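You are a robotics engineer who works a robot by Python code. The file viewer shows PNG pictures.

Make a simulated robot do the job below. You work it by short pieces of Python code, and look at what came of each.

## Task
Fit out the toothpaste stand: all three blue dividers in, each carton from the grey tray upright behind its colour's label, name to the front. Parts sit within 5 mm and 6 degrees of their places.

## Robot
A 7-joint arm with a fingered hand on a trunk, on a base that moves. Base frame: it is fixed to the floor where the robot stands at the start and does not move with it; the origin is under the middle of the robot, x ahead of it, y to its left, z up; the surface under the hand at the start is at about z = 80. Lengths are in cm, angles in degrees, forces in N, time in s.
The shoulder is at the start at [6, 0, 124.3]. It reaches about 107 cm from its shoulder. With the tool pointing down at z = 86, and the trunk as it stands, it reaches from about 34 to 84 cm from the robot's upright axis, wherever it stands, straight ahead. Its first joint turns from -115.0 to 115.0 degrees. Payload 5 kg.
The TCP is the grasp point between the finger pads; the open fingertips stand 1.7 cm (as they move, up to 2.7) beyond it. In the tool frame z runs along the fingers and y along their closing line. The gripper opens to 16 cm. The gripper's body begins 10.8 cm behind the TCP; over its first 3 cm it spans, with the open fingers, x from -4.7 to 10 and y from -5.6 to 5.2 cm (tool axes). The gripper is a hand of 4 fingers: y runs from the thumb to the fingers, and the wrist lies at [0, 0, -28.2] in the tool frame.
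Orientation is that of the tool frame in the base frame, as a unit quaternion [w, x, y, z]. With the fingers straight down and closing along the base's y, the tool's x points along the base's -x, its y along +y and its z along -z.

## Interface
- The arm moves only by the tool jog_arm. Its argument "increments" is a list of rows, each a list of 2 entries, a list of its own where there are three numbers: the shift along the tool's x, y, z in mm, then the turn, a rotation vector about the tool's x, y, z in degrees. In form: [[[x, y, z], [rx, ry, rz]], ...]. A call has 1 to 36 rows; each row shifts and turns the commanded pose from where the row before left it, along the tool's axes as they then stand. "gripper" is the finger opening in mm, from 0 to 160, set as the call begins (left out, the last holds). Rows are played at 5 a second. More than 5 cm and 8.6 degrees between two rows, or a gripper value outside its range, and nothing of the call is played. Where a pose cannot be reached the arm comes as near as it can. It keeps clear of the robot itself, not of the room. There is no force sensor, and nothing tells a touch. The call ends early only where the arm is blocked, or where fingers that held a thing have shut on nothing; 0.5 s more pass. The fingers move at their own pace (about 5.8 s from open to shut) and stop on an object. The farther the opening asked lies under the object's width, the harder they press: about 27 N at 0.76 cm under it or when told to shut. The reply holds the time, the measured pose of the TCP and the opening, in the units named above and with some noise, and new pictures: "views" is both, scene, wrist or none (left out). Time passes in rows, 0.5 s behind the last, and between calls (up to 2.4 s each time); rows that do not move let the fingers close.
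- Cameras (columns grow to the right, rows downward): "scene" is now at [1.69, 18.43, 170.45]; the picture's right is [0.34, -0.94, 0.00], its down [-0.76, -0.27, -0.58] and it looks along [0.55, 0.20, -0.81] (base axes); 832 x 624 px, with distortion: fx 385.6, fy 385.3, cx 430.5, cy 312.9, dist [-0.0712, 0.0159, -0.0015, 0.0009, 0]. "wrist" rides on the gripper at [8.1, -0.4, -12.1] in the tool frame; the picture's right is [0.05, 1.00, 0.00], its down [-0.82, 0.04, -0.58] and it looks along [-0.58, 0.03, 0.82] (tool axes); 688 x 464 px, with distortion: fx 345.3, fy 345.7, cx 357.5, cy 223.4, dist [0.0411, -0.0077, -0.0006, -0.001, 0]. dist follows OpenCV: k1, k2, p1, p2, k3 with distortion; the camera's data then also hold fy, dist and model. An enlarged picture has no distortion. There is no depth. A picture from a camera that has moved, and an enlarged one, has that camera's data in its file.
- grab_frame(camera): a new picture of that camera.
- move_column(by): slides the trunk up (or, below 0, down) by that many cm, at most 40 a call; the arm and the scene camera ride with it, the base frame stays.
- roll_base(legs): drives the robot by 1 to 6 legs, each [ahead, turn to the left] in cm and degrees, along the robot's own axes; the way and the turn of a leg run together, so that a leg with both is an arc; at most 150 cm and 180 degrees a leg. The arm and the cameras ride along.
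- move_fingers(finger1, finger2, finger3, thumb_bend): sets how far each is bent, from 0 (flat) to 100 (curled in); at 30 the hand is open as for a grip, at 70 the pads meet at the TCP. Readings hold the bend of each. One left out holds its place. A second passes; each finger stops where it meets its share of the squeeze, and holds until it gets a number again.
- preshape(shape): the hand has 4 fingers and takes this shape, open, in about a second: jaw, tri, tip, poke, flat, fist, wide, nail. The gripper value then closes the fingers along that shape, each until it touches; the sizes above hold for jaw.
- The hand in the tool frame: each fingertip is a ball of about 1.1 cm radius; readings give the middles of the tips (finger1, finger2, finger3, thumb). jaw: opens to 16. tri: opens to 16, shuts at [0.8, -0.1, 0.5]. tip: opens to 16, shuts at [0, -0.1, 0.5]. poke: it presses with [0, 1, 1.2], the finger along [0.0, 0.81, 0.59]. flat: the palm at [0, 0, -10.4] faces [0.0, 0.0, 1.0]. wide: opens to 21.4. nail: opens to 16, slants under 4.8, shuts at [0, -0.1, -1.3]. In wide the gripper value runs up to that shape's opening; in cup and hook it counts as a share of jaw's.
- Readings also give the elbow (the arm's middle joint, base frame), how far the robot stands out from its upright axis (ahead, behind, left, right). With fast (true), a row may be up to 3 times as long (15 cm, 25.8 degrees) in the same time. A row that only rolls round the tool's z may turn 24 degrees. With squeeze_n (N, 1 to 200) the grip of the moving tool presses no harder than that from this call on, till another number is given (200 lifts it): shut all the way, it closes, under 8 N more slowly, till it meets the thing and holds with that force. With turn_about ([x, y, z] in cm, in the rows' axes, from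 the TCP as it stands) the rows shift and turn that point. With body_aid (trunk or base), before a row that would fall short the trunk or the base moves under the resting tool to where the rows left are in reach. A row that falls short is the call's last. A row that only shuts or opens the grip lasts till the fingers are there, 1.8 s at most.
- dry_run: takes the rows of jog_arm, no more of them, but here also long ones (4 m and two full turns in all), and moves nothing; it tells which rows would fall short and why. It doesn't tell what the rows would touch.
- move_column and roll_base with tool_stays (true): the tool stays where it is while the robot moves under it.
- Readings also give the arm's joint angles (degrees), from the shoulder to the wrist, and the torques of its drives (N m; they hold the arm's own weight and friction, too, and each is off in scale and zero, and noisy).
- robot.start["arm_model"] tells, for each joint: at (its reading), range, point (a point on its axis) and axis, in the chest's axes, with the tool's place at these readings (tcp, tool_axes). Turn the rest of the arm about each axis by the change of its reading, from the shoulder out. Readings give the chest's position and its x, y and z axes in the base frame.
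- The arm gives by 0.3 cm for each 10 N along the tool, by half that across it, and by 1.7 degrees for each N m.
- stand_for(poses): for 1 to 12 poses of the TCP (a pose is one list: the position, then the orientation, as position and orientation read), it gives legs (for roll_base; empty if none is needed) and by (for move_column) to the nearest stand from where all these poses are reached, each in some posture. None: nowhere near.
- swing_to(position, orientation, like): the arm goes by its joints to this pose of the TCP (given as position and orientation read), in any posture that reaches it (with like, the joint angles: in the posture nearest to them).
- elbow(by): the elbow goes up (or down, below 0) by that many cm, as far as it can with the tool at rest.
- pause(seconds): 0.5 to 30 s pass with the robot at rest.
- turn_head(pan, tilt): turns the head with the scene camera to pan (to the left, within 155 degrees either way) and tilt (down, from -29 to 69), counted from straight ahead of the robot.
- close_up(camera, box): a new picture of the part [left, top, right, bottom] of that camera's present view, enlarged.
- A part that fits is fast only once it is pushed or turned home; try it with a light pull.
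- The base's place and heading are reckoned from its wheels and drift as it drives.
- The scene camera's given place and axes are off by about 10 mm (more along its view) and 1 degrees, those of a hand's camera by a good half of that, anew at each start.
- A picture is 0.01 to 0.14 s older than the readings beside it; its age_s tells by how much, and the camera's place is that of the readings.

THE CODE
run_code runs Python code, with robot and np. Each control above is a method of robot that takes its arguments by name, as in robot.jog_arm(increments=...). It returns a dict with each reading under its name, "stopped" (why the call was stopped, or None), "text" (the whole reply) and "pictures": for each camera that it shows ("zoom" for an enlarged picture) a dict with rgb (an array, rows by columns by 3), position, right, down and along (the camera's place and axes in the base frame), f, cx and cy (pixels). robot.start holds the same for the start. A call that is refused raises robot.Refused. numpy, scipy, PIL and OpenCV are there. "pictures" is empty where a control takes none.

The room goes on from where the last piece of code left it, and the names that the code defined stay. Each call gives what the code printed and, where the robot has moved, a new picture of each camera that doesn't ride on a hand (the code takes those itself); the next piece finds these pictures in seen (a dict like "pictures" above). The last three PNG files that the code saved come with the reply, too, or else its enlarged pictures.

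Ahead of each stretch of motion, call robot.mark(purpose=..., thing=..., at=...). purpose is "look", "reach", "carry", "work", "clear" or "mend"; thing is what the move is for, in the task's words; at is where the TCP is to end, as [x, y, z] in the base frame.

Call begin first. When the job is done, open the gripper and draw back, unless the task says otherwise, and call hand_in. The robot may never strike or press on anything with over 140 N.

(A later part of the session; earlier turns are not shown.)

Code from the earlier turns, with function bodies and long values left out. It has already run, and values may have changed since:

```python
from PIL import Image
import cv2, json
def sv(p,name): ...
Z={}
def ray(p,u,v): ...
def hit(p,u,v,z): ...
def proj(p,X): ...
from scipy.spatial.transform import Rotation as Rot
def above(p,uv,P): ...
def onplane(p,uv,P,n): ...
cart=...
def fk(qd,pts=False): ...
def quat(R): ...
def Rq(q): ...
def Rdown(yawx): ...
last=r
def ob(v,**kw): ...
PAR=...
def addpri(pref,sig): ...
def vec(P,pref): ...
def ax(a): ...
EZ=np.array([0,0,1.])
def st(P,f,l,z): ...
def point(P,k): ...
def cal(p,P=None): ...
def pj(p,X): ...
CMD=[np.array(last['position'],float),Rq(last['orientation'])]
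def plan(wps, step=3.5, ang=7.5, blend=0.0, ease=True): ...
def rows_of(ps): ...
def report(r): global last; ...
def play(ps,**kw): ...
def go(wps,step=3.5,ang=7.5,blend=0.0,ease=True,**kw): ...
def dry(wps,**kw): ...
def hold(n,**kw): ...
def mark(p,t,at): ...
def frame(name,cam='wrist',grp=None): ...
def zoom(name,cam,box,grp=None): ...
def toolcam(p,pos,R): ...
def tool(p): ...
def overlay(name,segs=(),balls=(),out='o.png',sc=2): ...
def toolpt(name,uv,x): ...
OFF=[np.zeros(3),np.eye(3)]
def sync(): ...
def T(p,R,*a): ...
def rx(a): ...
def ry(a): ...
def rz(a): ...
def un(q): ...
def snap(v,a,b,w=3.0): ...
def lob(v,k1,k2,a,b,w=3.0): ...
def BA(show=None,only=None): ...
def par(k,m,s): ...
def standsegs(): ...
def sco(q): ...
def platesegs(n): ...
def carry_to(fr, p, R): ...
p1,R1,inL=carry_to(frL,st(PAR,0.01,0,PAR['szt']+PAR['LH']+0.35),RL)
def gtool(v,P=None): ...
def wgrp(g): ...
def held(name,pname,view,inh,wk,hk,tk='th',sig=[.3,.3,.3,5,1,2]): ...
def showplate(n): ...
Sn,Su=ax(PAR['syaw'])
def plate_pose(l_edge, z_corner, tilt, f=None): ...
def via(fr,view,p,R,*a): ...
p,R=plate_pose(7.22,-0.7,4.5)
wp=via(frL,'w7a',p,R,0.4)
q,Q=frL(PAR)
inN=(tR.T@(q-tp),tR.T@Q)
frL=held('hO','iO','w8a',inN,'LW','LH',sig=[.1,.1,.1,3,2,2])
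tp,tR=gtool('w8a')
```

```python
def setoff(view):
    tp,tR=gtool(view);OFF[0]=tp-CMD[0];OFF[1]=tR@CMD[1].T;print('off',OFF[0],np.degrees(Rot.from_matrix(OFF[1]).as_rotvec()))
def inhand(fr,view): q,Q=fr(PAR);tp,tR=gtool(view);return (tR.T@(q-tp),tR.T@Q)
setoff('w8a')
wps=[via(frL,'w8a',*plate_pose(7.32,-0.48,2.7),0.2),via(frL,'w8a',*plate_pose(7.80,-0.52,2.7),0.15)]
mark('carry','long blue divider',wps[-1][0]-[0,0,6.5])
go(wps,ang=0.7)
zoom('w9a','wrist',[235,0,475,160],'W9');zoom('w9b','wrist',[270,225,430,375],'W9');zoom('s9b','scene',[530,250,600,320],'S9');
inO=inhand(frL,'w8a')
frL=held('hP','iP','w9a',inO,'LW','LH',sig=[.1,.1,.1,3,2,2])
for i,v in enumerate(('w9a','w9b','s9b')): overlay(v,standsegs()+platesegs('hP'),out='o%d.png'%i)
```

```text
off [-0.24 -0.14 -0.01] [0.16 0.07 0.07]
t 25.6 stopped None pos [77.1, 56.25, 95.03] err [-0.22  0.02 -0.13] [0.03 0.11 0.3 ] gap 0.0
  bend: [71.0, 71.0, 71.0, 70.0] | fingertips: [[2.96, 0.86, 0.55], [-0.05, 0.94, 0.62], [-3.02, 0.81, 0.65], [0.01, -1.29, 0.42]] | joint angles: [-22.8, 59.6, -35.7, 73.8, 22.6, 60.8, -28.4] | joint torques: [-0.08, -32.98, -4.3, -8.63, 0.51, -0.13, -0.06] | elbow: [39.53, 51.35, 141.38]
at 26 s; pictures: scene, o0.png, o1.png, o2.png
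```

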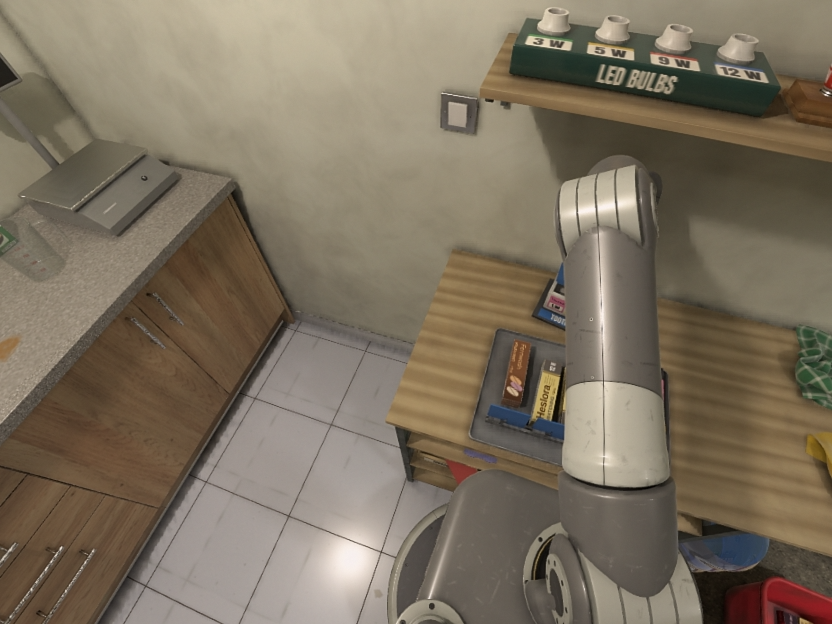

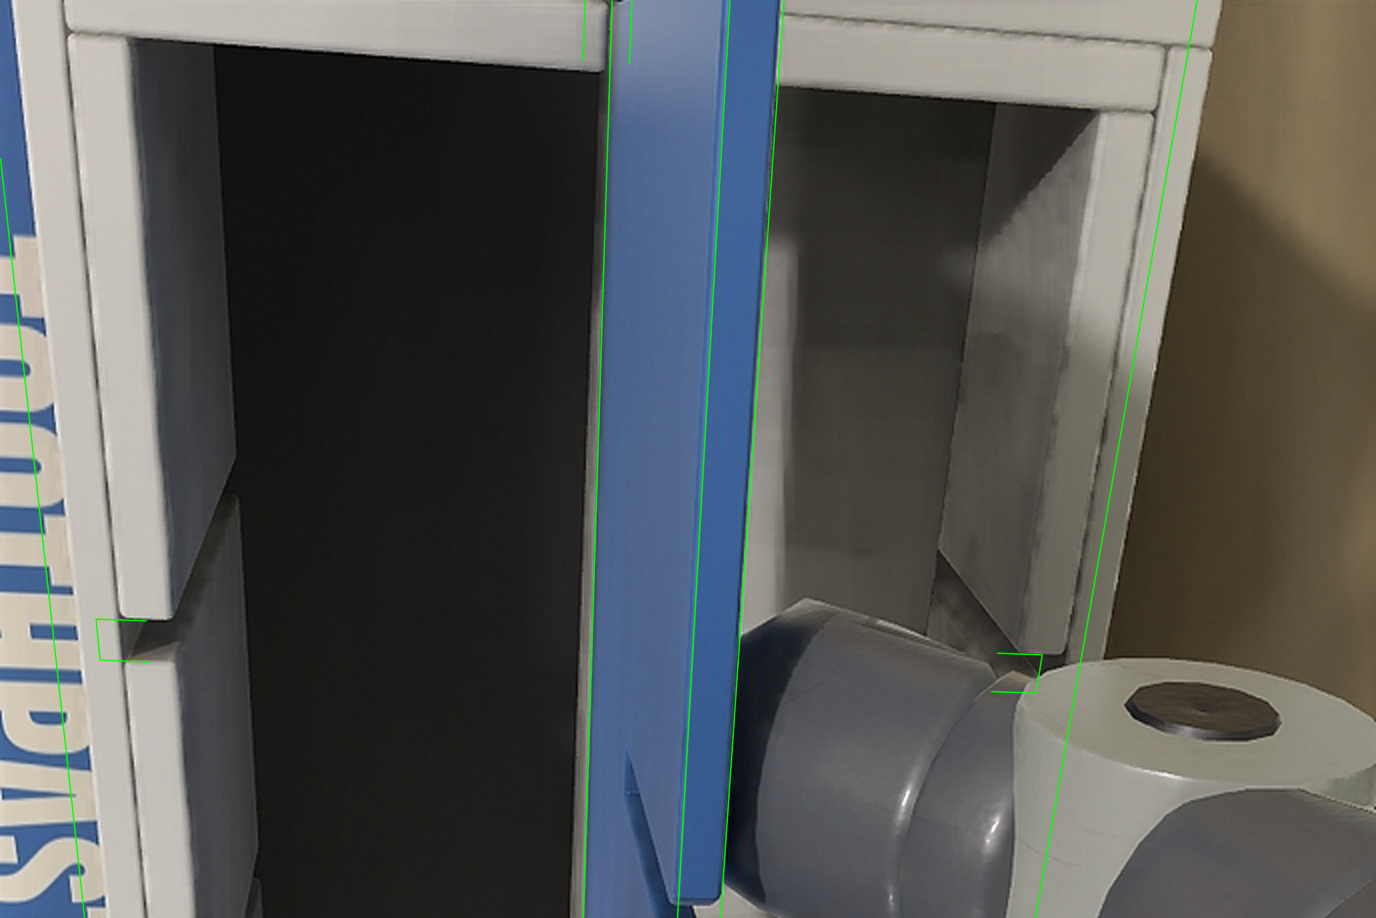

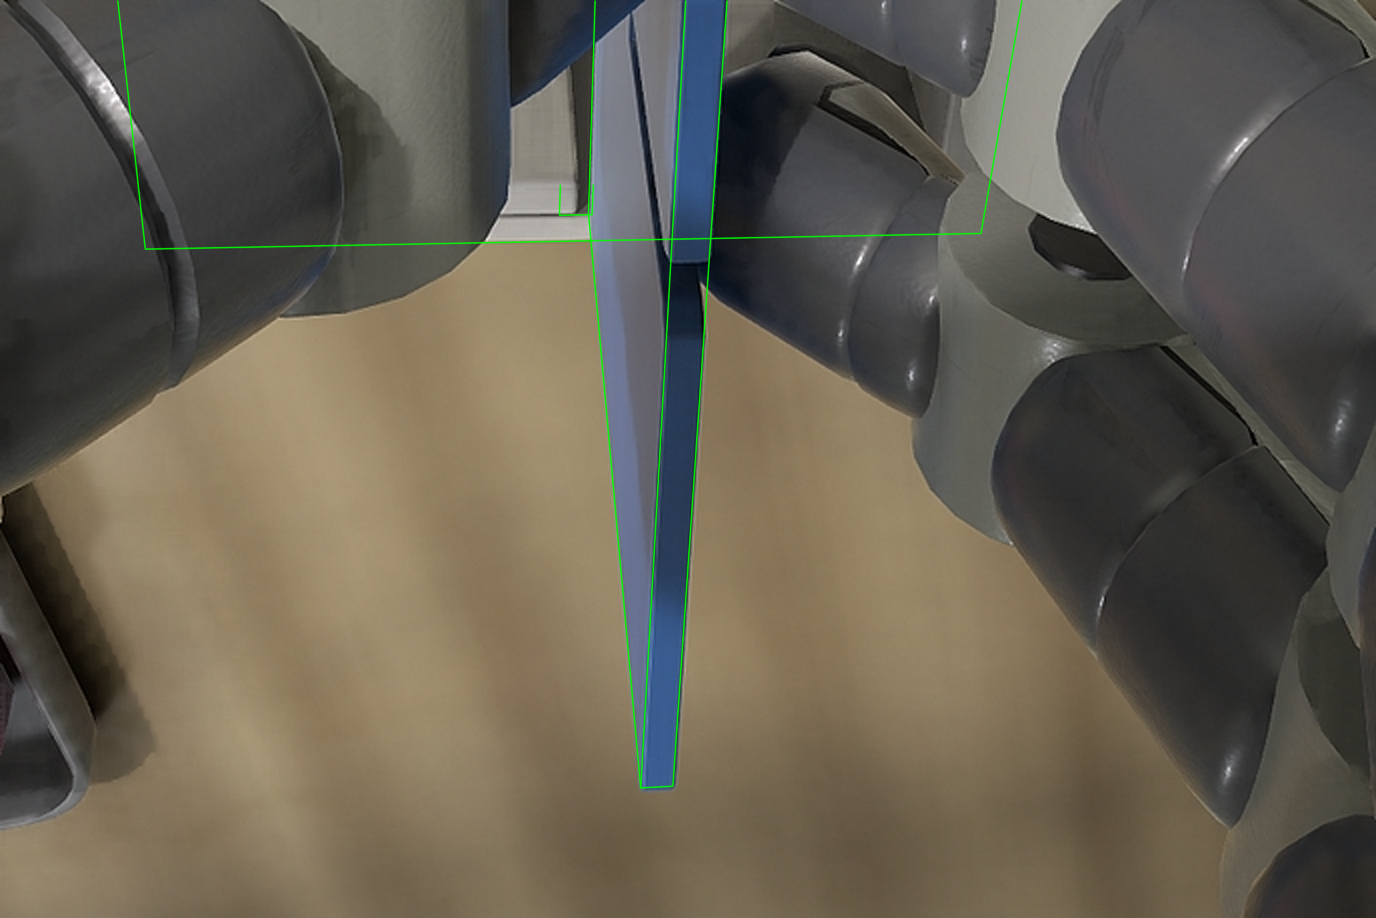

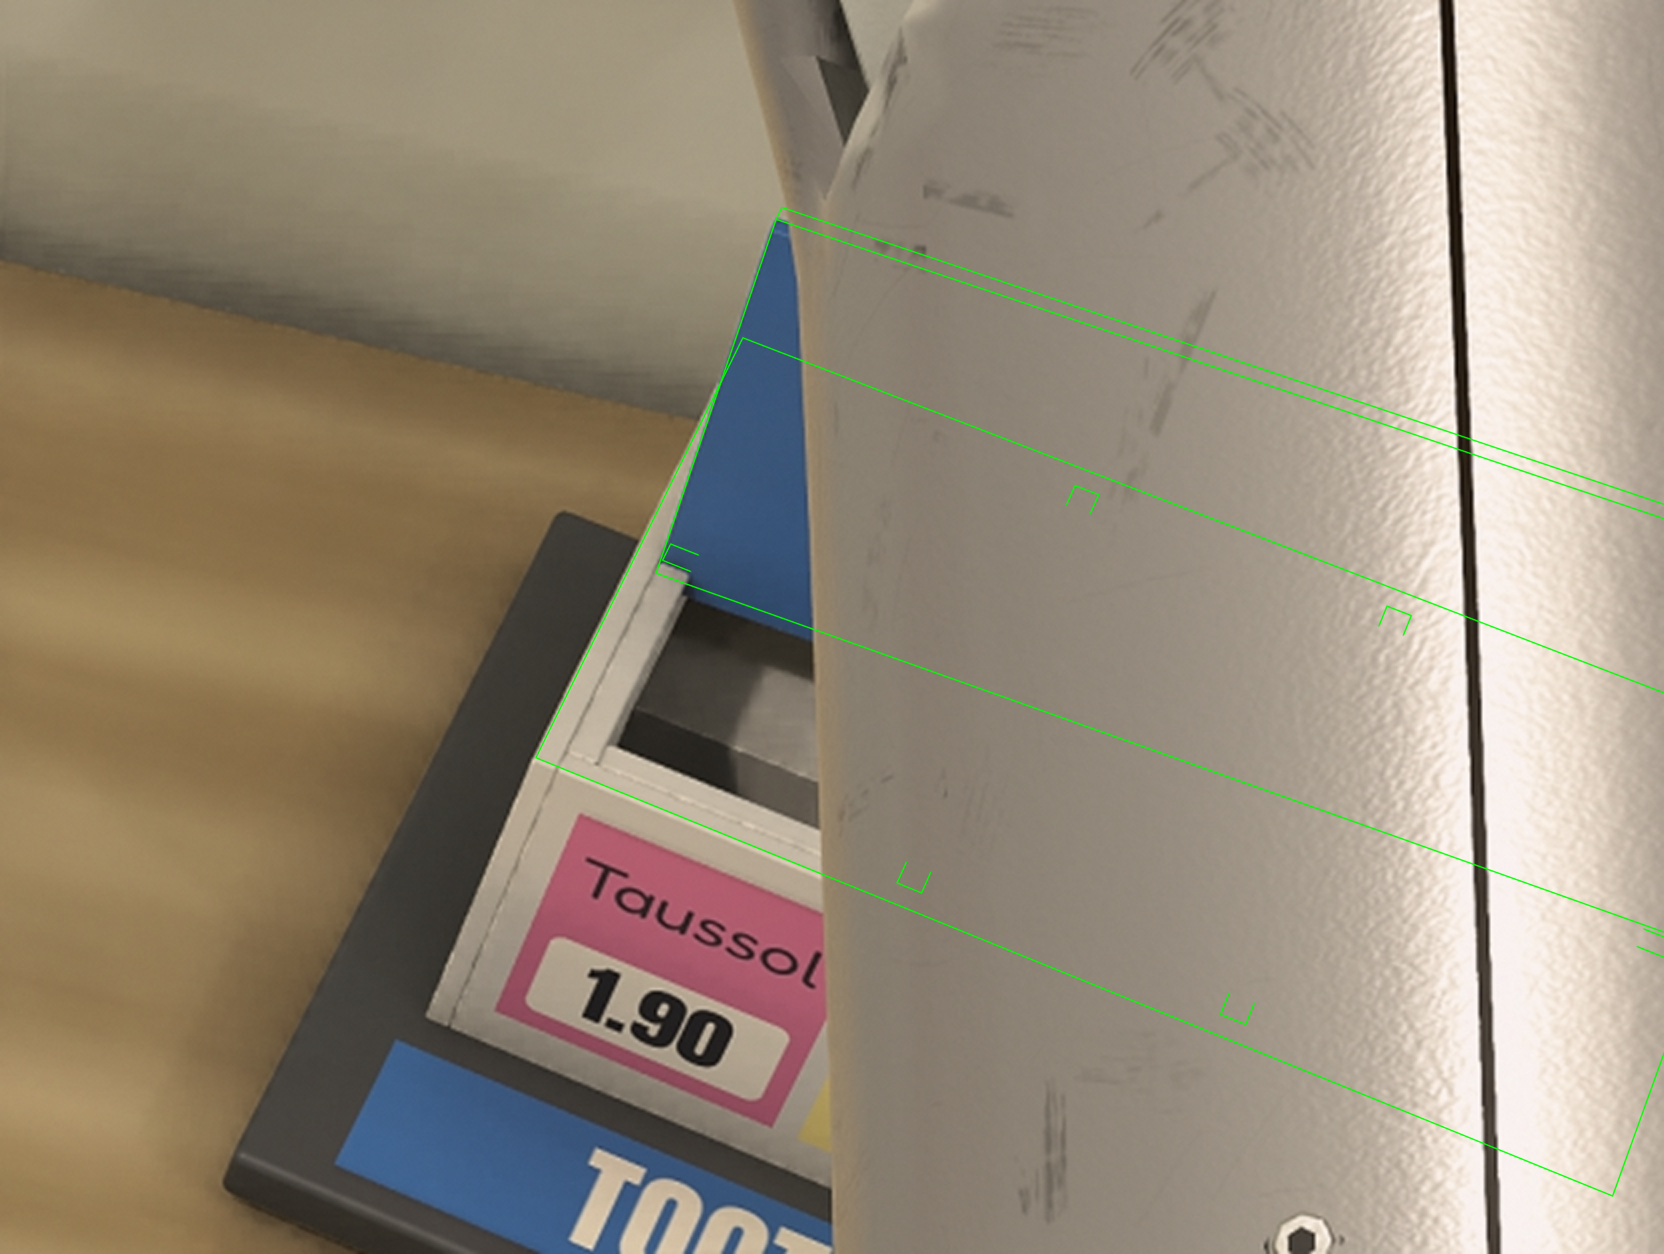

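```python
lob('w9a','hPpmb','hPmmb',(305,45),(292,450),w=2);lob('w9a','hPppt','hPmpt',(392,15),(371,300),w=2)
lob('w9a','FL','FR',(8,5),(53,455));lob('w9a','BL','BR',(605,30),(553,320))
ob('w9a',gF1l=(60,308.5),gF1li=(86,309.5),gF1r=(63,330),gF1ri=(88,330),gB1l=(532,327),gB1li=(510,326.5),gLfi=(302,36))
ob('w9b',hPmmt=(320.5,394),hPmpt=(337,394),gRf=(289,107));lob('w9b','hPmmt','hPmmb',(319,380),(297,130));lob('w9b','FR','BR',(246,120),(292,120));lob('w9b','hPpmb','hPmmb',(297,30),(295,100),w=2)
lob('s9b','hPpmt','hPpmb',(386,122),(333,275));lob('s9b','hPpmb','hPmmb',(348,299),(402,318))
ob('s9b',FL=(268,377),FLb=(214,507))
BA(only=['iP','W9','S9'])
showplate('hP');setoff('w9a')
def crop(v,box,out,sc=6):
    im=Z[v]['rgb'][box[1]:box[3],box[0]:box[2]];Image.fromarray(cv2.resize(np.ascontiguousarray(im),None,fx=sc,fy=sc,interpolation=cv2.INTER_CUBIC)).save(out)
zoom('w9c','wrist',[315,222,375,268],'W9');overlay('w9c',standsegs()+platesegs('hP'),out='o1.png',sc=1)
```

```text
w9a rms 1.55 [('gLfi', array([ 2.3, -4.7]))]
cost 105.4 iP0 -0.00±0.03, iP1 0.00±0.01, iP2 0.03±0.02, iP3 -0.03±0.07, iP4 -0.32±0.20, iP5 -0.03±0.05, W90 -0.16±0.05, W91 -0.03±0.03, W92 0.03±0.02, W93 -0.03±0.08, W94 0.17±0.14, W95 -0.05±0.06
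pb [ 0.    7.83 -0.65]
mb [ 0.06 -7.73  0.2 ]
pt [0.03 8.27 7.31]
mt [ 0.09 -7.3   8.16]
off [-0.22 -0.02 -0.06] [0.01 0.26 0.24]
at 26 s; pictures: w9c.png, o1.png
```

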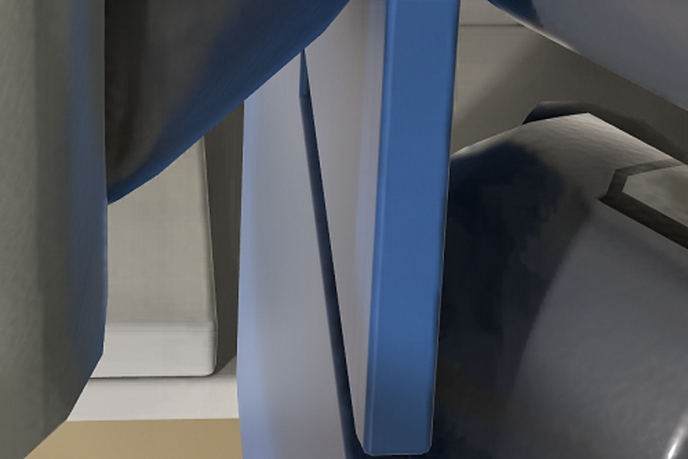

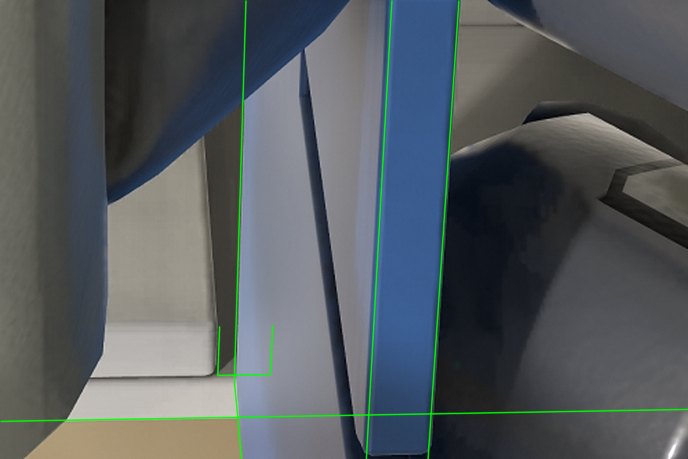

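```python
def yawed(pR,df):
    # shift the right end by df, keeping the left end
    p,R=pR;D=rz(np.degrees(df/PAR['LW']));c=p+R[:,0]*PAR['LW']/2;return c+D@(p-c),D@R
p,R=yawed(plate_pose(7.85,-0.65,3.0,0.0),-0.02);print(sco(p+R@[-7.8,0,7.97]))
wps=[via(frL,'w9a',*yawed(plate_pose(7.86,-0.65,3.0,0.0),-0.02),0.05),via(frL,'w9a',*yawed(plate_pose(7.84,-0.75,0.8,0.0),-0.02),0.1)]
go(wps,ang=0.6)
zoom('w10a','wrist',[235,0,475,160],'W10');zoom('w10b','wrist',[270,225,430,375],'W10');zoom('s10b','scene',[530,250,600,320],'S10');
inP=inhand(frL,'w9a')
frL=held('hQ','iQ','w10a',inP,'LW','LH',sig=[.1,.1,.1,3,2,2])
for i,v in enumerate(('w10a','w10b','s10b')): overlay(v,standsegs()+platesegs('hQ'),out='o%d.png'%i,sc=1)
```

```text
[-0.02 -7.76  0.17]
t 27.3 stopped None pos [77.24, 55.93, 94.6] err [-0.08  0.02 -0.16] [-0.06 -0.19  0.11] gap 0.0
  bend: [71.0, 71.0, 71.0, 70.0] | fingertips: [[2.96, 0.86, 0.55], [-0.05, 0.94, 0.62], [-3.02, 0.81, 0.65], [0.01, -1.29, 0.42]] | joint angles: [-21.3, 58.8, -34.2, 75.1, 24.7, 59.2, -29.8] | joint torques: [0.44, -33.01, -5.78, -8.14, 0.2, -0.19, 0.08] | elbow: [39.78, 50.28, 141.69]
at 27 s; pictures: scene, o0.png, o1.png, o2.png
```

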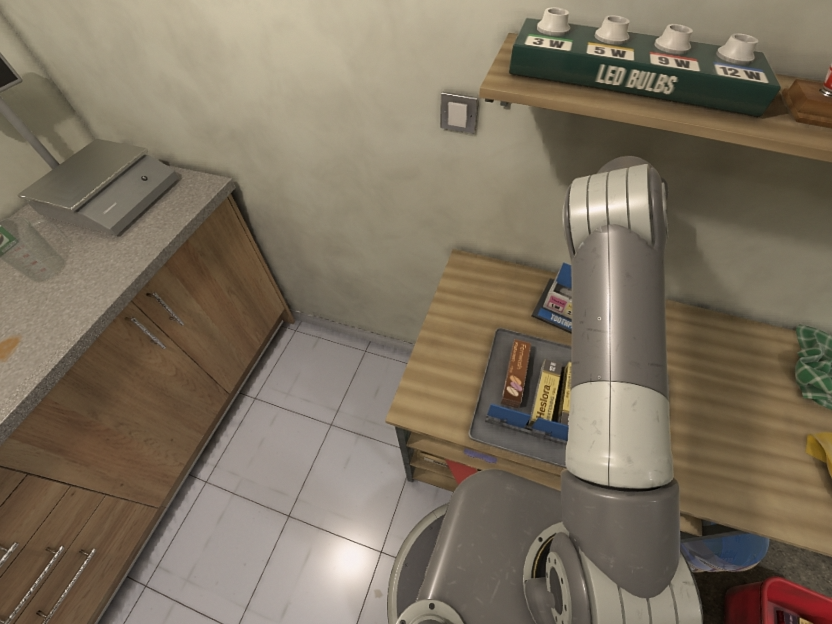

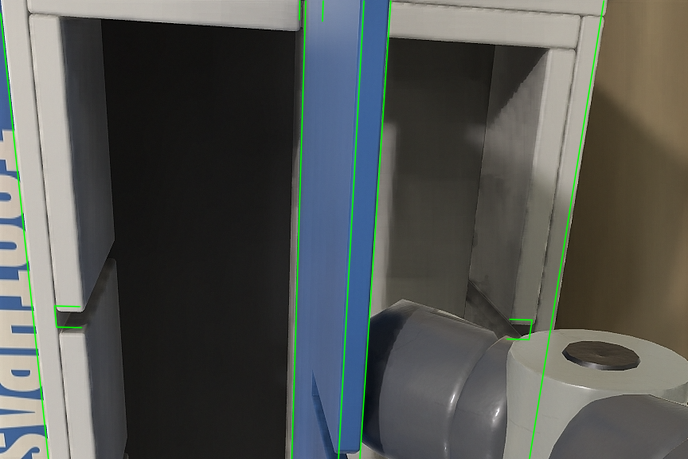

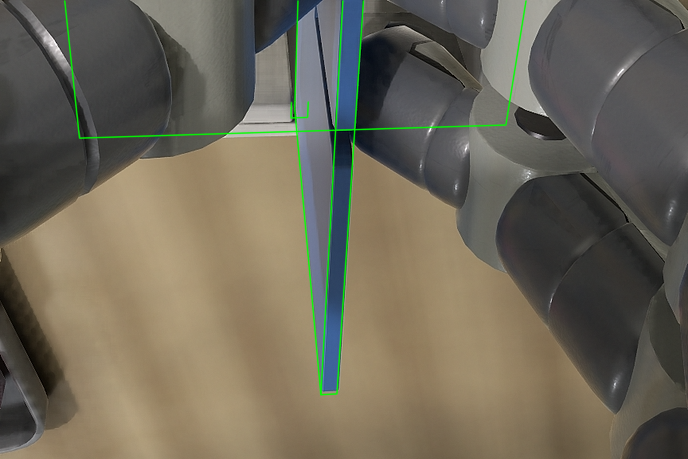

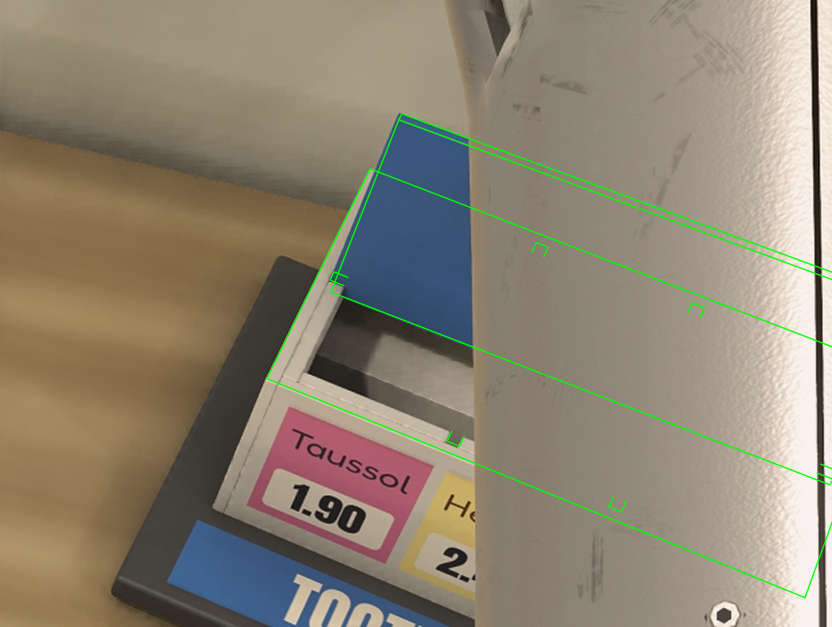

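```python
def auto(v,k1,k2,t0,t1,w=4):
    q=pj(cal(Z[v]),np.array([point(PAR,k1),point(PAR,k2)]));lob(v,k1,k2,q[0]+(q[1]-q[0])*t0,q[0]+(q[1]-q[0])*t1,w)
def autoy(v,k1,k2,y0,y1,w=4,axis=1):
    q=pj(cal(Z[v]),np.array([point(PAR,k1),point(PAR,k2)]));d=q[1]-q[0];auto(v,k1,k2,(y0-q[0,axis])/d[axis],(y1-q[0,axis])/d[axis],w)
autoy('w10a','hQpmb','hQmmb',45,450,2);autoy('w10a','hQppt','hQmpt',45,300,3);autoy('w10a','FL','FR',60,450,5);autoy('w10a','BL','BR',30,320,6)
ob('w10a',gF1l=(57.5,310.5),gF1li=(82,311.5),gF1r=(60,332),gF1ri=(85,332),gB1l=(533,323.5))
ob('w10b',hQmmt=(321.5,391),hQmpt=(338,391),gRf=(292,121.5));lob('w10b','FR','BR',(232,136.5),(292,135.5))
auto('s10b','hQpmt','hQpmb',.05,.8);autoy('s10b','hQpmb','hQmmb',350,465,4,0);autoy('s10b','hQppt','hQmpt',405,465,4,0);ob('s10b',FL=(268,377),FLb=(214,507))
BA(only=['iQ','W10','S10']);showplate('hQ');setoff('w10a')
RL=Rdown(PAR['syaw']+90)
wps=[via(frL,'w10a',st(PAR,0.0,0.01,PAR['szt']-1.5+PAR['LH']),RL,0.4),via(frL,'w10a',st(PAR,0.0,0.01,PAR['szt']-5.5+PAR['LH']),RL,0.7),via(frL,'w10a',st(PAR,0.0,0.01,PAR['szb']+0.02+PAR['LH']),RL,0.35)]
print([w_[0]-CMD[0] for w_ in wps])
```

```text
w9a rms 1.55 [('gLfi', array([ 2.3, -4.7]))]
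cost 111.6 W10 0.02±0.01, iQ0 0.03±0.03, iQ1 0.00±0.01, iQ2 -0.01±0.02, iQ3 0.15±0.08, iQ4 0.30±0.21, iQ5 -0.15±0.06, W100 -0.04±0.04, W101 0.06±0.03, W102 -0.03±0.02, W103 0.04±0.08, W104 0.06±0.10, W105 -0.03±0.07
pb [ 0.03  7.85 -0.64]
mb [ 0.02 -7.74 -0.48]
pt [-0.01  7.93  7.33]
mt [-0.02 -7.66  7.49]
off [-0.21 -0.06  0.01] [ 0.   -0.15  0.13]
[array([ 0.03, -0.11, -0.94]), array([ 0.03, -0.11, -4.94]), array([ 0.03, -0.11, -6.14])]
at 27 s; pictures: none, as the robot has not moved
```

```python
mark('carry','long blue divider',wps[-1][0]+OFF[0])
go(wps)
zoom('w11a','wrist',[195,0,515,215],'Wa');zoom('w11b','wrist',[270,225,430,375],'Wa');zoom('s11b','scene',[530,250,600,320],'Sa');
inQ=inhand(frL,'w10a')
frL=held('hR','iR','w11a',inQ,'LW','LH',sig=[.1,.1,.2,3,2,2])
for i,v in enumerate(('w11a','w11b','s11b')): overlay(v,standsegs()+platesegs('hR'),out='o%d.png'%i,sc=1)
```

```text
t 30.1 stopped None pos [77.45, 55.64, 90.71] err [ 0.09 -0.16  2.09] [-0.75 -0.75  0.46] gap 0.0
  bend: [73.0, 70.0, 74.0, 72.0] | fingertips: [[3.05, 0.21, 0.46], [-0.01, 0.92, 0.67], [-3.09, 0.2, 0.26], [0.05, -0.89, 0.17]] | joint angles: [-19.6, 62.9, -32.0, 73.3, 26.7, 55.8, -29.7] | joint torques: [0.9, -6.71, 1.65, 2.84, -0.12, -0.06, 0.37] | elbow: [41.18, 50.38, 139.26]
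at 30 s; pictures: scene, o0.png, o1.png, o2.png
```

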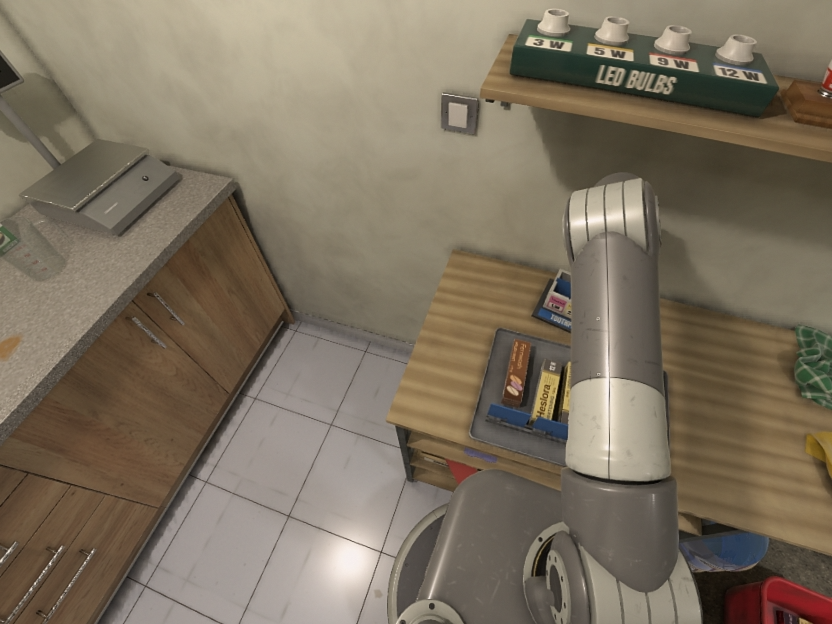

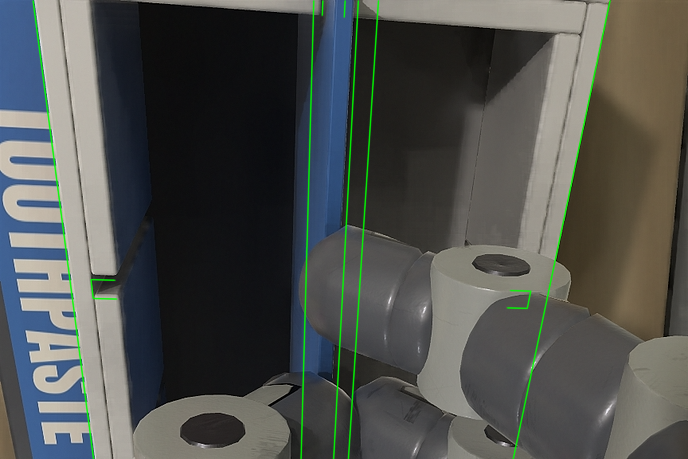

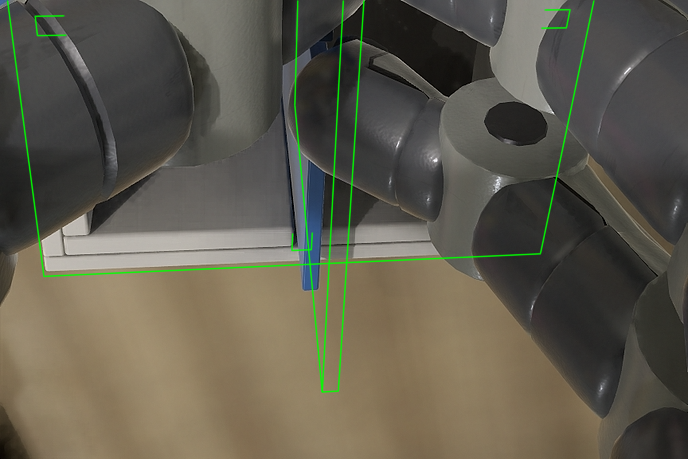

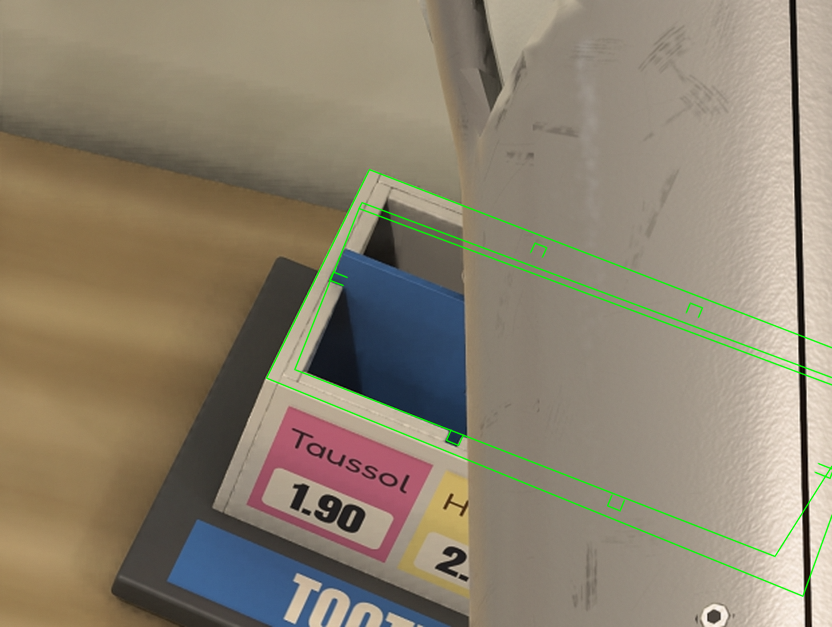

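```python
Nn,Uu=ax(PAR['ryaw'])
mark('clear','long blue divider',CMD[0]+OFF[0]+[0,0,4.5])
go([(CMD[0]+[0,0,4.5],None,1.5)])
OFF[0]=np.array([-0.22,-0.12,-0.07]);OFF[1]=Rot.from_rotvec(np.radians([0,.1,.22])).as_matrix()
S2c=(point(PAR,'S2l')+point(PAR,'S2r'))/2+Nn*0.135
Rg=Rdown(PAR['ryaw']+90)@rx(-4.5)
g=S2c-[0,0,1.5]-Rg@np.array([0,0,.52])
mark('reach','short blue divider',g)
wps=[(CMD[0]+[0,0,2.5]-Sn*2,None),T(g+[0,0,7]+Nn*2,Rg),T(g+[0,0,3.6],Rg,1.8)]
dry(wps+[T(g,Rg)],blend=1.2)
go(wps,blend=1.2,gripper=20)
frame('w12',grp='Wb');zoom('s12s','scene',[538,262,626,335],'Sb');zoom('w12a','wrist',[255,0,688,290],'Wb');
```

```text
t 31.6 stopped None pos [77.09, 55.75, 92.96] err [-0.27 -0.05 -0.16] [-0.02  0.16  0.12] gap 0.0
  bend: [73.0, 70.0, 74.0, 71.0] | fingertips: [[2.99, 0.08, 0.4], [-0.01, 0.92, 0.67], [-2.93, 0.12, 0.26], [0.05, -0.83, 0.26]] | joint angles: [-20.5, 60.5, -33.8, 74.5, 26.5, 58.9, -31.0] | joint torques: [1.14, -32.08, -5.23, -8.45, 0.19, -0.09, 0.08] | elbow: [40.52, 50.32, 140.53]
17 would fall short: row 14 (row 14: joint 4 at its end (1 is at the shoulder); short by 2.0 cm and 0.0 degrees; the last pose is in reach with the trunk moved by 5.0 cm; with body_aid the robot looks for a place from which the rows are in reach)
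fingertips at the last pose, as now bent (base frame): [[38.5, 44.1, 88.3], [40.5, 41.7, 88.1], [40.9, 38.6, 88.4], [38.9, 41.0, 88.3]]
t 34.7 stopped None pos [41.73, 41.92, 94.83] err [1.99 0.59 2.4 ] [-0.03  0.04 -0.  ] gap 2.11
  bend: [65.0, 65.0, 65.0, 64.0] | fingertips: [[3.06, 2.03, 0.52], [0.0, 2.09, 0.66], [-3.0, 1.97, 0.64], [0.05, -2.29, 0.36]] | joint angles: [-31.8, 20.7, -29.2, 146.9, 40.1, 16.1, -45.1] | joint torques: [0.5, -14.86, -1.15, -4.02, -0.12, -0.19, -0.05] | elbow: [24.18, 40.88, 159.22]
at 35 s; pictures: scene, w12.png, s12s.png, w12a.png
```

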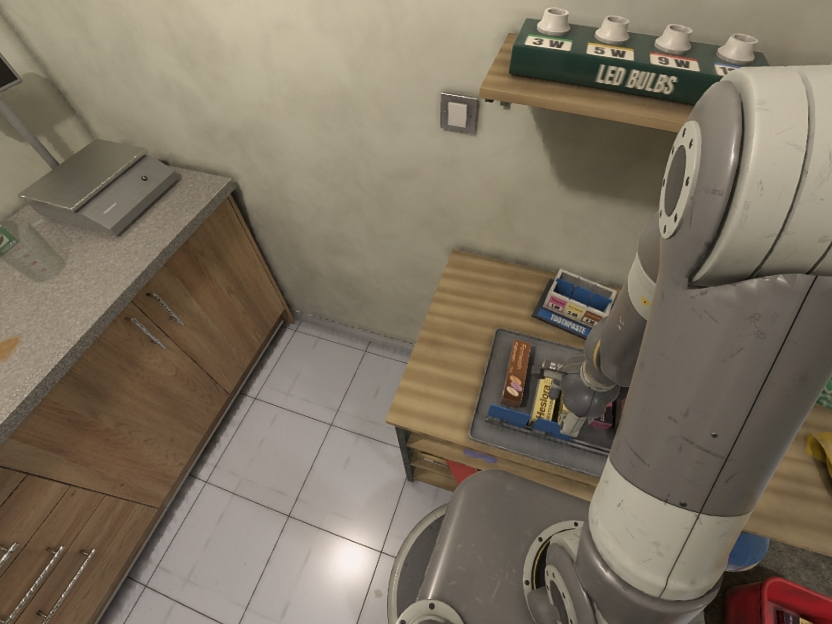

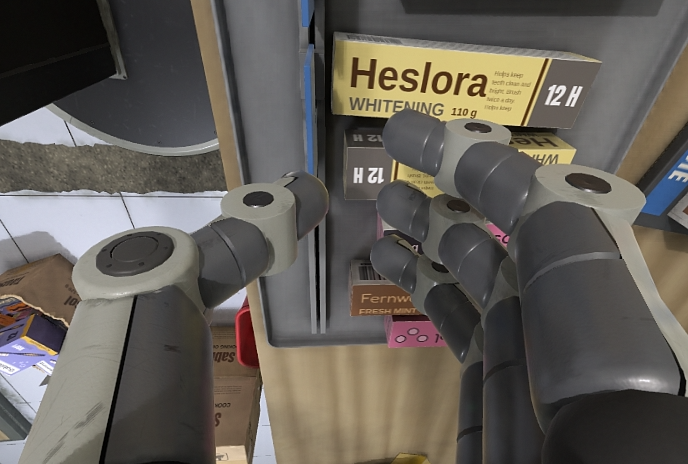

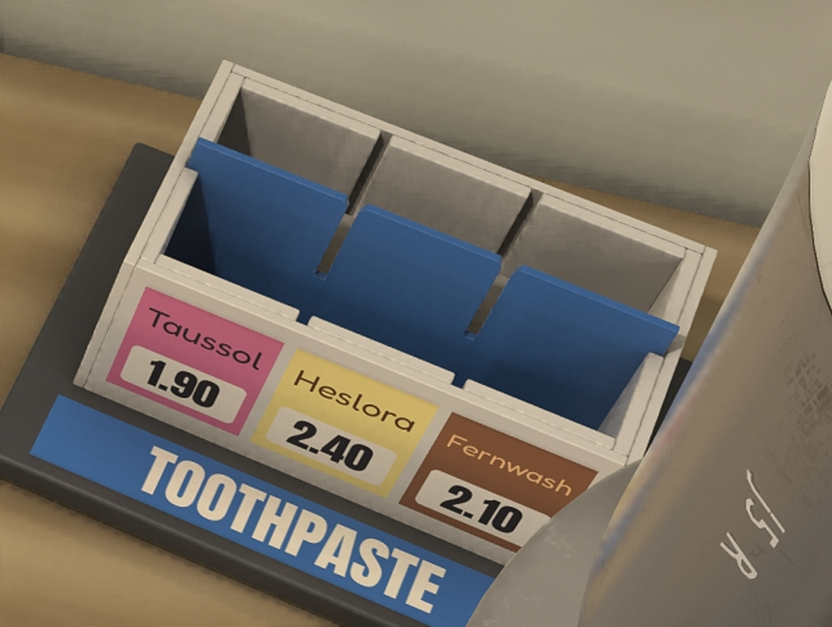

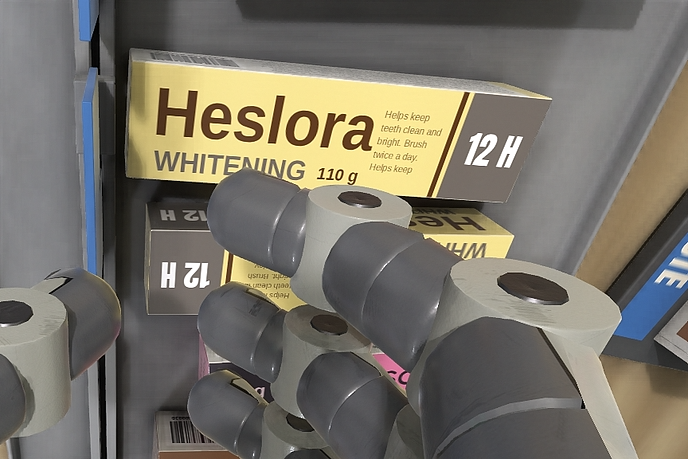

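```python
print(last['text'][-300:])
r=robot.roll_base(legs=[[-3.0,0]]);print(r['text']);last=r
print(robot.dry_run(increments=[[[0,0,0],[0,0,0]]])['text'])
CMD[0],CMD[1]=np.array(r['position']),Rq(r['orientation'])
print(CMD[0]+np.array(r['fingertips'])@CMD[1].T)
zoom('s13s','scene',[530,255,618,328],'Sc');zoom('w13a','wrist',[255,0,688,290],'Wc');zoom('s13a','scene',[475,325,595,440],'Sc');
def cartsegs(ks=cart): return [[point(PAR,k+'_'+e) for e in('fl','fr','nr','nl','fl')] for k in ks]
def divsegs(ks=('S1','S2')): return [[point(PAR,k+'l'),point(PAR,k+'r')] for k in ks]
for i,v in enumerate(('s13s','w13a','s13a')): overlay(v,standsegs()+cartsegs()+divsegs(),out='o%d.png'%i,sc=1)
```

```text
s z of: [260.0, -230.0]
trunk travel left (down, up): [-85.2, 13.8]
robot x, y, heading: [6.82, 26.34, 21.4]
stands out: [44.9, 30.2, 34.5, 34.5]
chest position: [7.04, 26.33, 124.43]
chest axes: [[0.9324, 0.3614, -0.0001], [-0.3614, 0.9324, -0.0001], [0.0, 0.0001, 1.0]]
head pan, tilt: [19.8, 54.3]
time: 35.7
position: [38.99, 40.83, 95.01]
orientation: [0.022, 0.544, 0.838, 0.033]
finger_gap: 2.11
shape: jaw
bend: [65.0, 65.0, 65.0, 64.0]
fingertips: [[3.06, 2.03, 0.52], [0.0, 2.09, 0.66], [-3.0, 1.97, 0.64], [0.05, -2.29, 0.36]]
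joint angles: [-32.0, 20.8, -29.4, 146.8, 39.8, 16.4, -44.9]
joint torques: [1.16, -14.37, -0.42, -4.16, -0.01, -0.27, -0.11]
elbow: [21.45, 39.77, 159.41]
trunk travel left (down, up): [-85.3, 13.7]
robot x, y, heading: [4.17, 24.84, 21.0]
stands out: [44.8, 30.2, 34.5, 34.5]
chest position: [4.29, 25.19, 124.38]
chest axes: [[0.9324, 0.3615, 0.001], [-0.3615, 0.9324, -0.0001], [-0.0009, -0.0002, 1.0]]
head pan, tilt: [19.8, 54.3]
every row is in reach
fingertips at the last pose, as now bent (base frame): [[39.7, 44.5, 94.4], [41.0, 41.8, 94.4], [42.1, 39.0, 94.4], [36.9, 40.0, 94.2]]
[[39.63 44.47 94.65]
 [40.94 41.7  94.52]
 [42.05 38.91 94.53]
 [36.91 39.96 94.47]]
at 36 s; pictures: scene, o0.png, o1.png, o2.png
```

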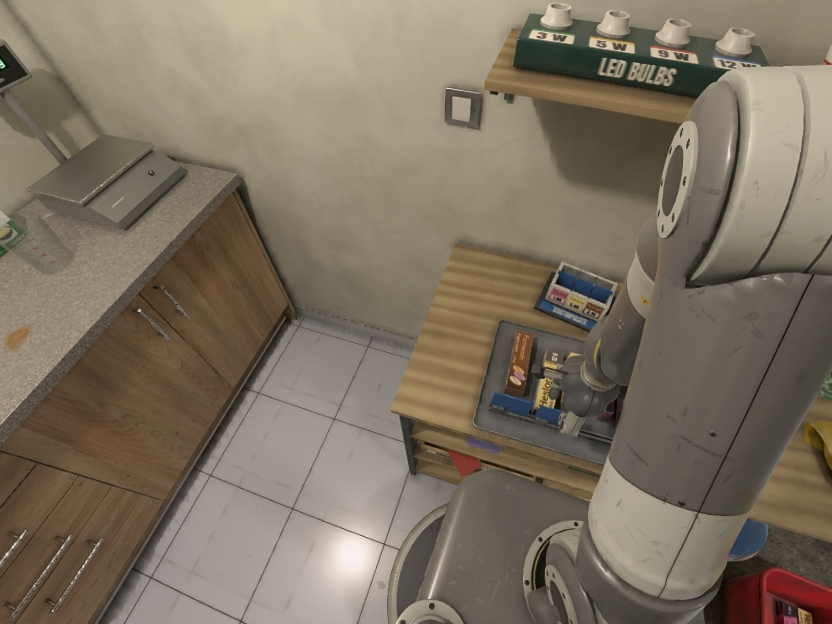

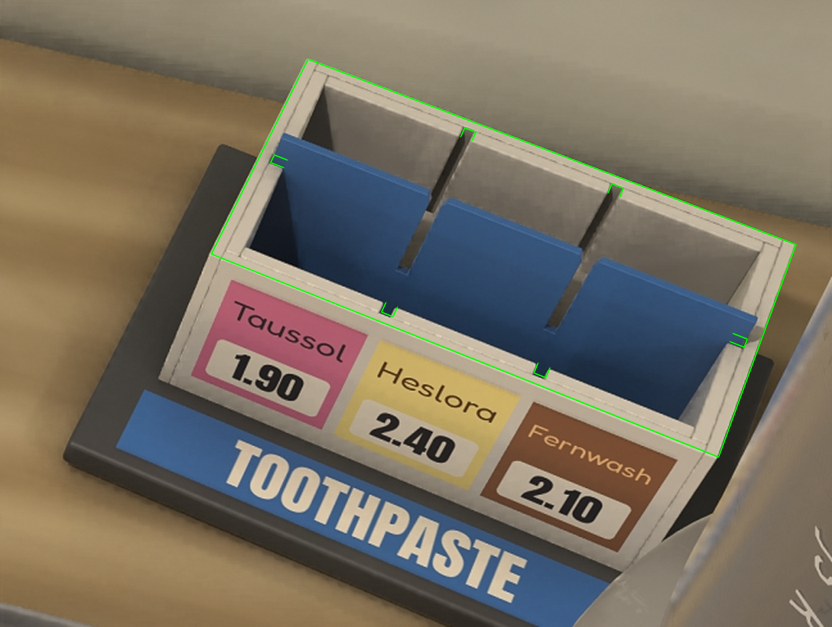

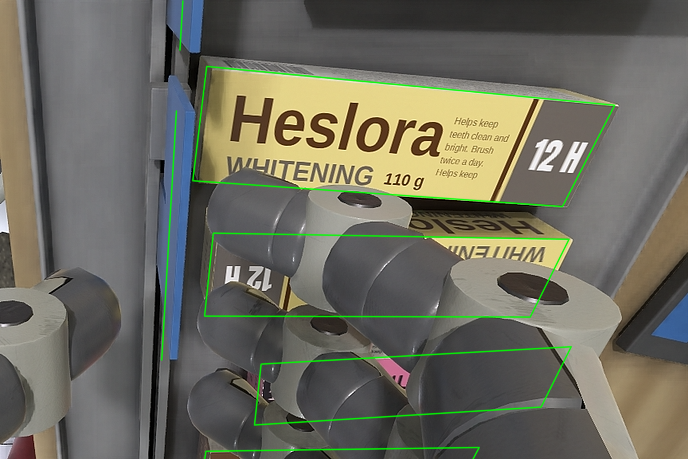

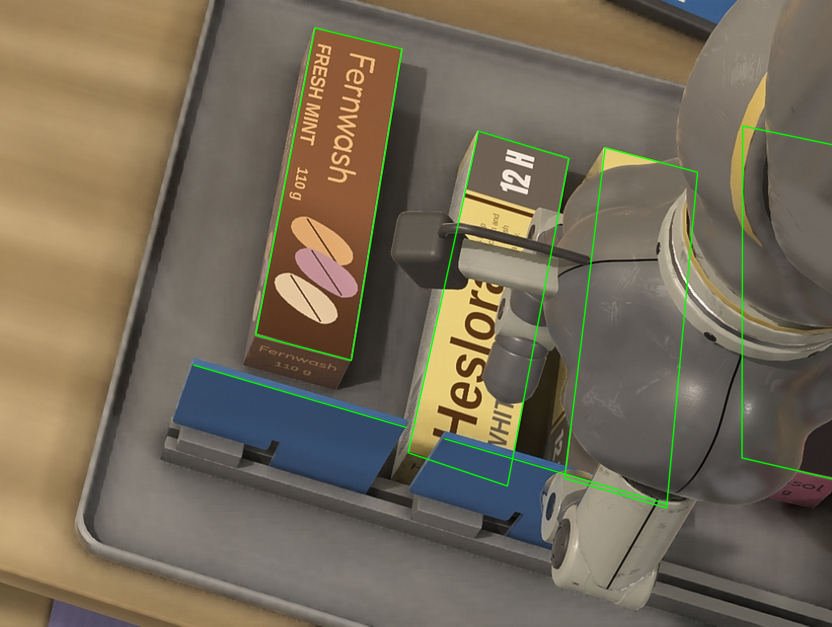

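```python
def dry(wps,**kw):
    ps=plan(wps,**kw);k=int(np.ceil(len(ps)/36));ps=ps[::-1][::k][::-1];t=robot.dry_run(increments=rows_of(ps))['text'];print(len(ps),t.split('\n')[0]);return t.startswith('every row')
def play(ps,**kw):
    while ps:
        a,ps=ps[:36],ps[36:]
        r=robot.jog_arm(increments=rows_of(a),**kw);kw.pop('gripper',None);CMD[0],CMD[1]=a[-1];report(r)
        if r['stopped'] or np.linalg.norm(np.array(r['position'])-CMD[0])>1.0: print(r['text']);raise RuntimeError('stopped')
    return r
wgrp('Wc');wgrp('Wb')
ob('w13a',Y1_fl=(618,105),Y1_fr=(570,206),Y1_nl=(212,68),Y1_nr=(199,181),Y2_fl=(574,239))
ob('w12a',Y1_fl=(552,99),Y1_fr=(509,202),Y1_nl=(130,60),Y1_nr=(126,177),Y2_fl=(514,235),Y2_nl=(151,230),Y2_nr=(148,314))
BA(only=['Wc','Wb','Y1','Y2']);setoff('w13a')
pl=onplane(cal(Z['w13a']),(174,359),np.array([0,0,PAR['Sz']]),EZ);print('S2 right end centre',un(pl),un(point(PAR,'S2r')))
pl=onplane(cal(Z['w13a']),(189,112),np.array([0,0,PAR['Sz']]),EZ);print('S2 left end centre',un(pl),un(point(PAR,'S2l')))
wps=[T(g+[0,0,3.3],Rg,1.5),T(g,Rg,1.2)]
print(dry(wps))
zoom('w13b','wrist',[290,35,440,235],'Wc');overlay('w13b',divsegs(),out='o1.png',sc=2)
```

```text
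w9a rms 1.55 [('gLfi', array([ 2.3, -4.7]))]
w12a rms 0.96 [('Y1_fr', array([-2.8, -0. ]))]
cost 125.2 Y1x 55.78±0.02, Y1y 50.68±0.02, Y1a 22.06±0.11, Y2x 59.17±0.02, Y2y 45.70±0.02, Y2a 24.41±0.12, Wc0 -0.16±0.06, Wc1 -0.07±0.05, Wc2 0.01±0.06, Wc3 -0.04±0.11, Wc4 0.12±0.11, Wc5 -0.05±0.10, Wb0 -0.04±0.05, Wb1 0.01±0.05, Wb2 -0.02±0.05, Wb3 0.03±0.10, Wb4 0.03±0.10, Wb5 -0.07±0.09
off [-0.24 -0.09 -0.11] [-0.04  0.08 -0.16]
S2 right end centre [20.62  0.47 89.74] [20.58  0.21 89.74]
S2 left end centre [29.48  0.38 89.74] [29.52  0.21 89.74]
7 every row is in reach
True
at 36 s; pictures: scene, w13b.png, o1.png
```

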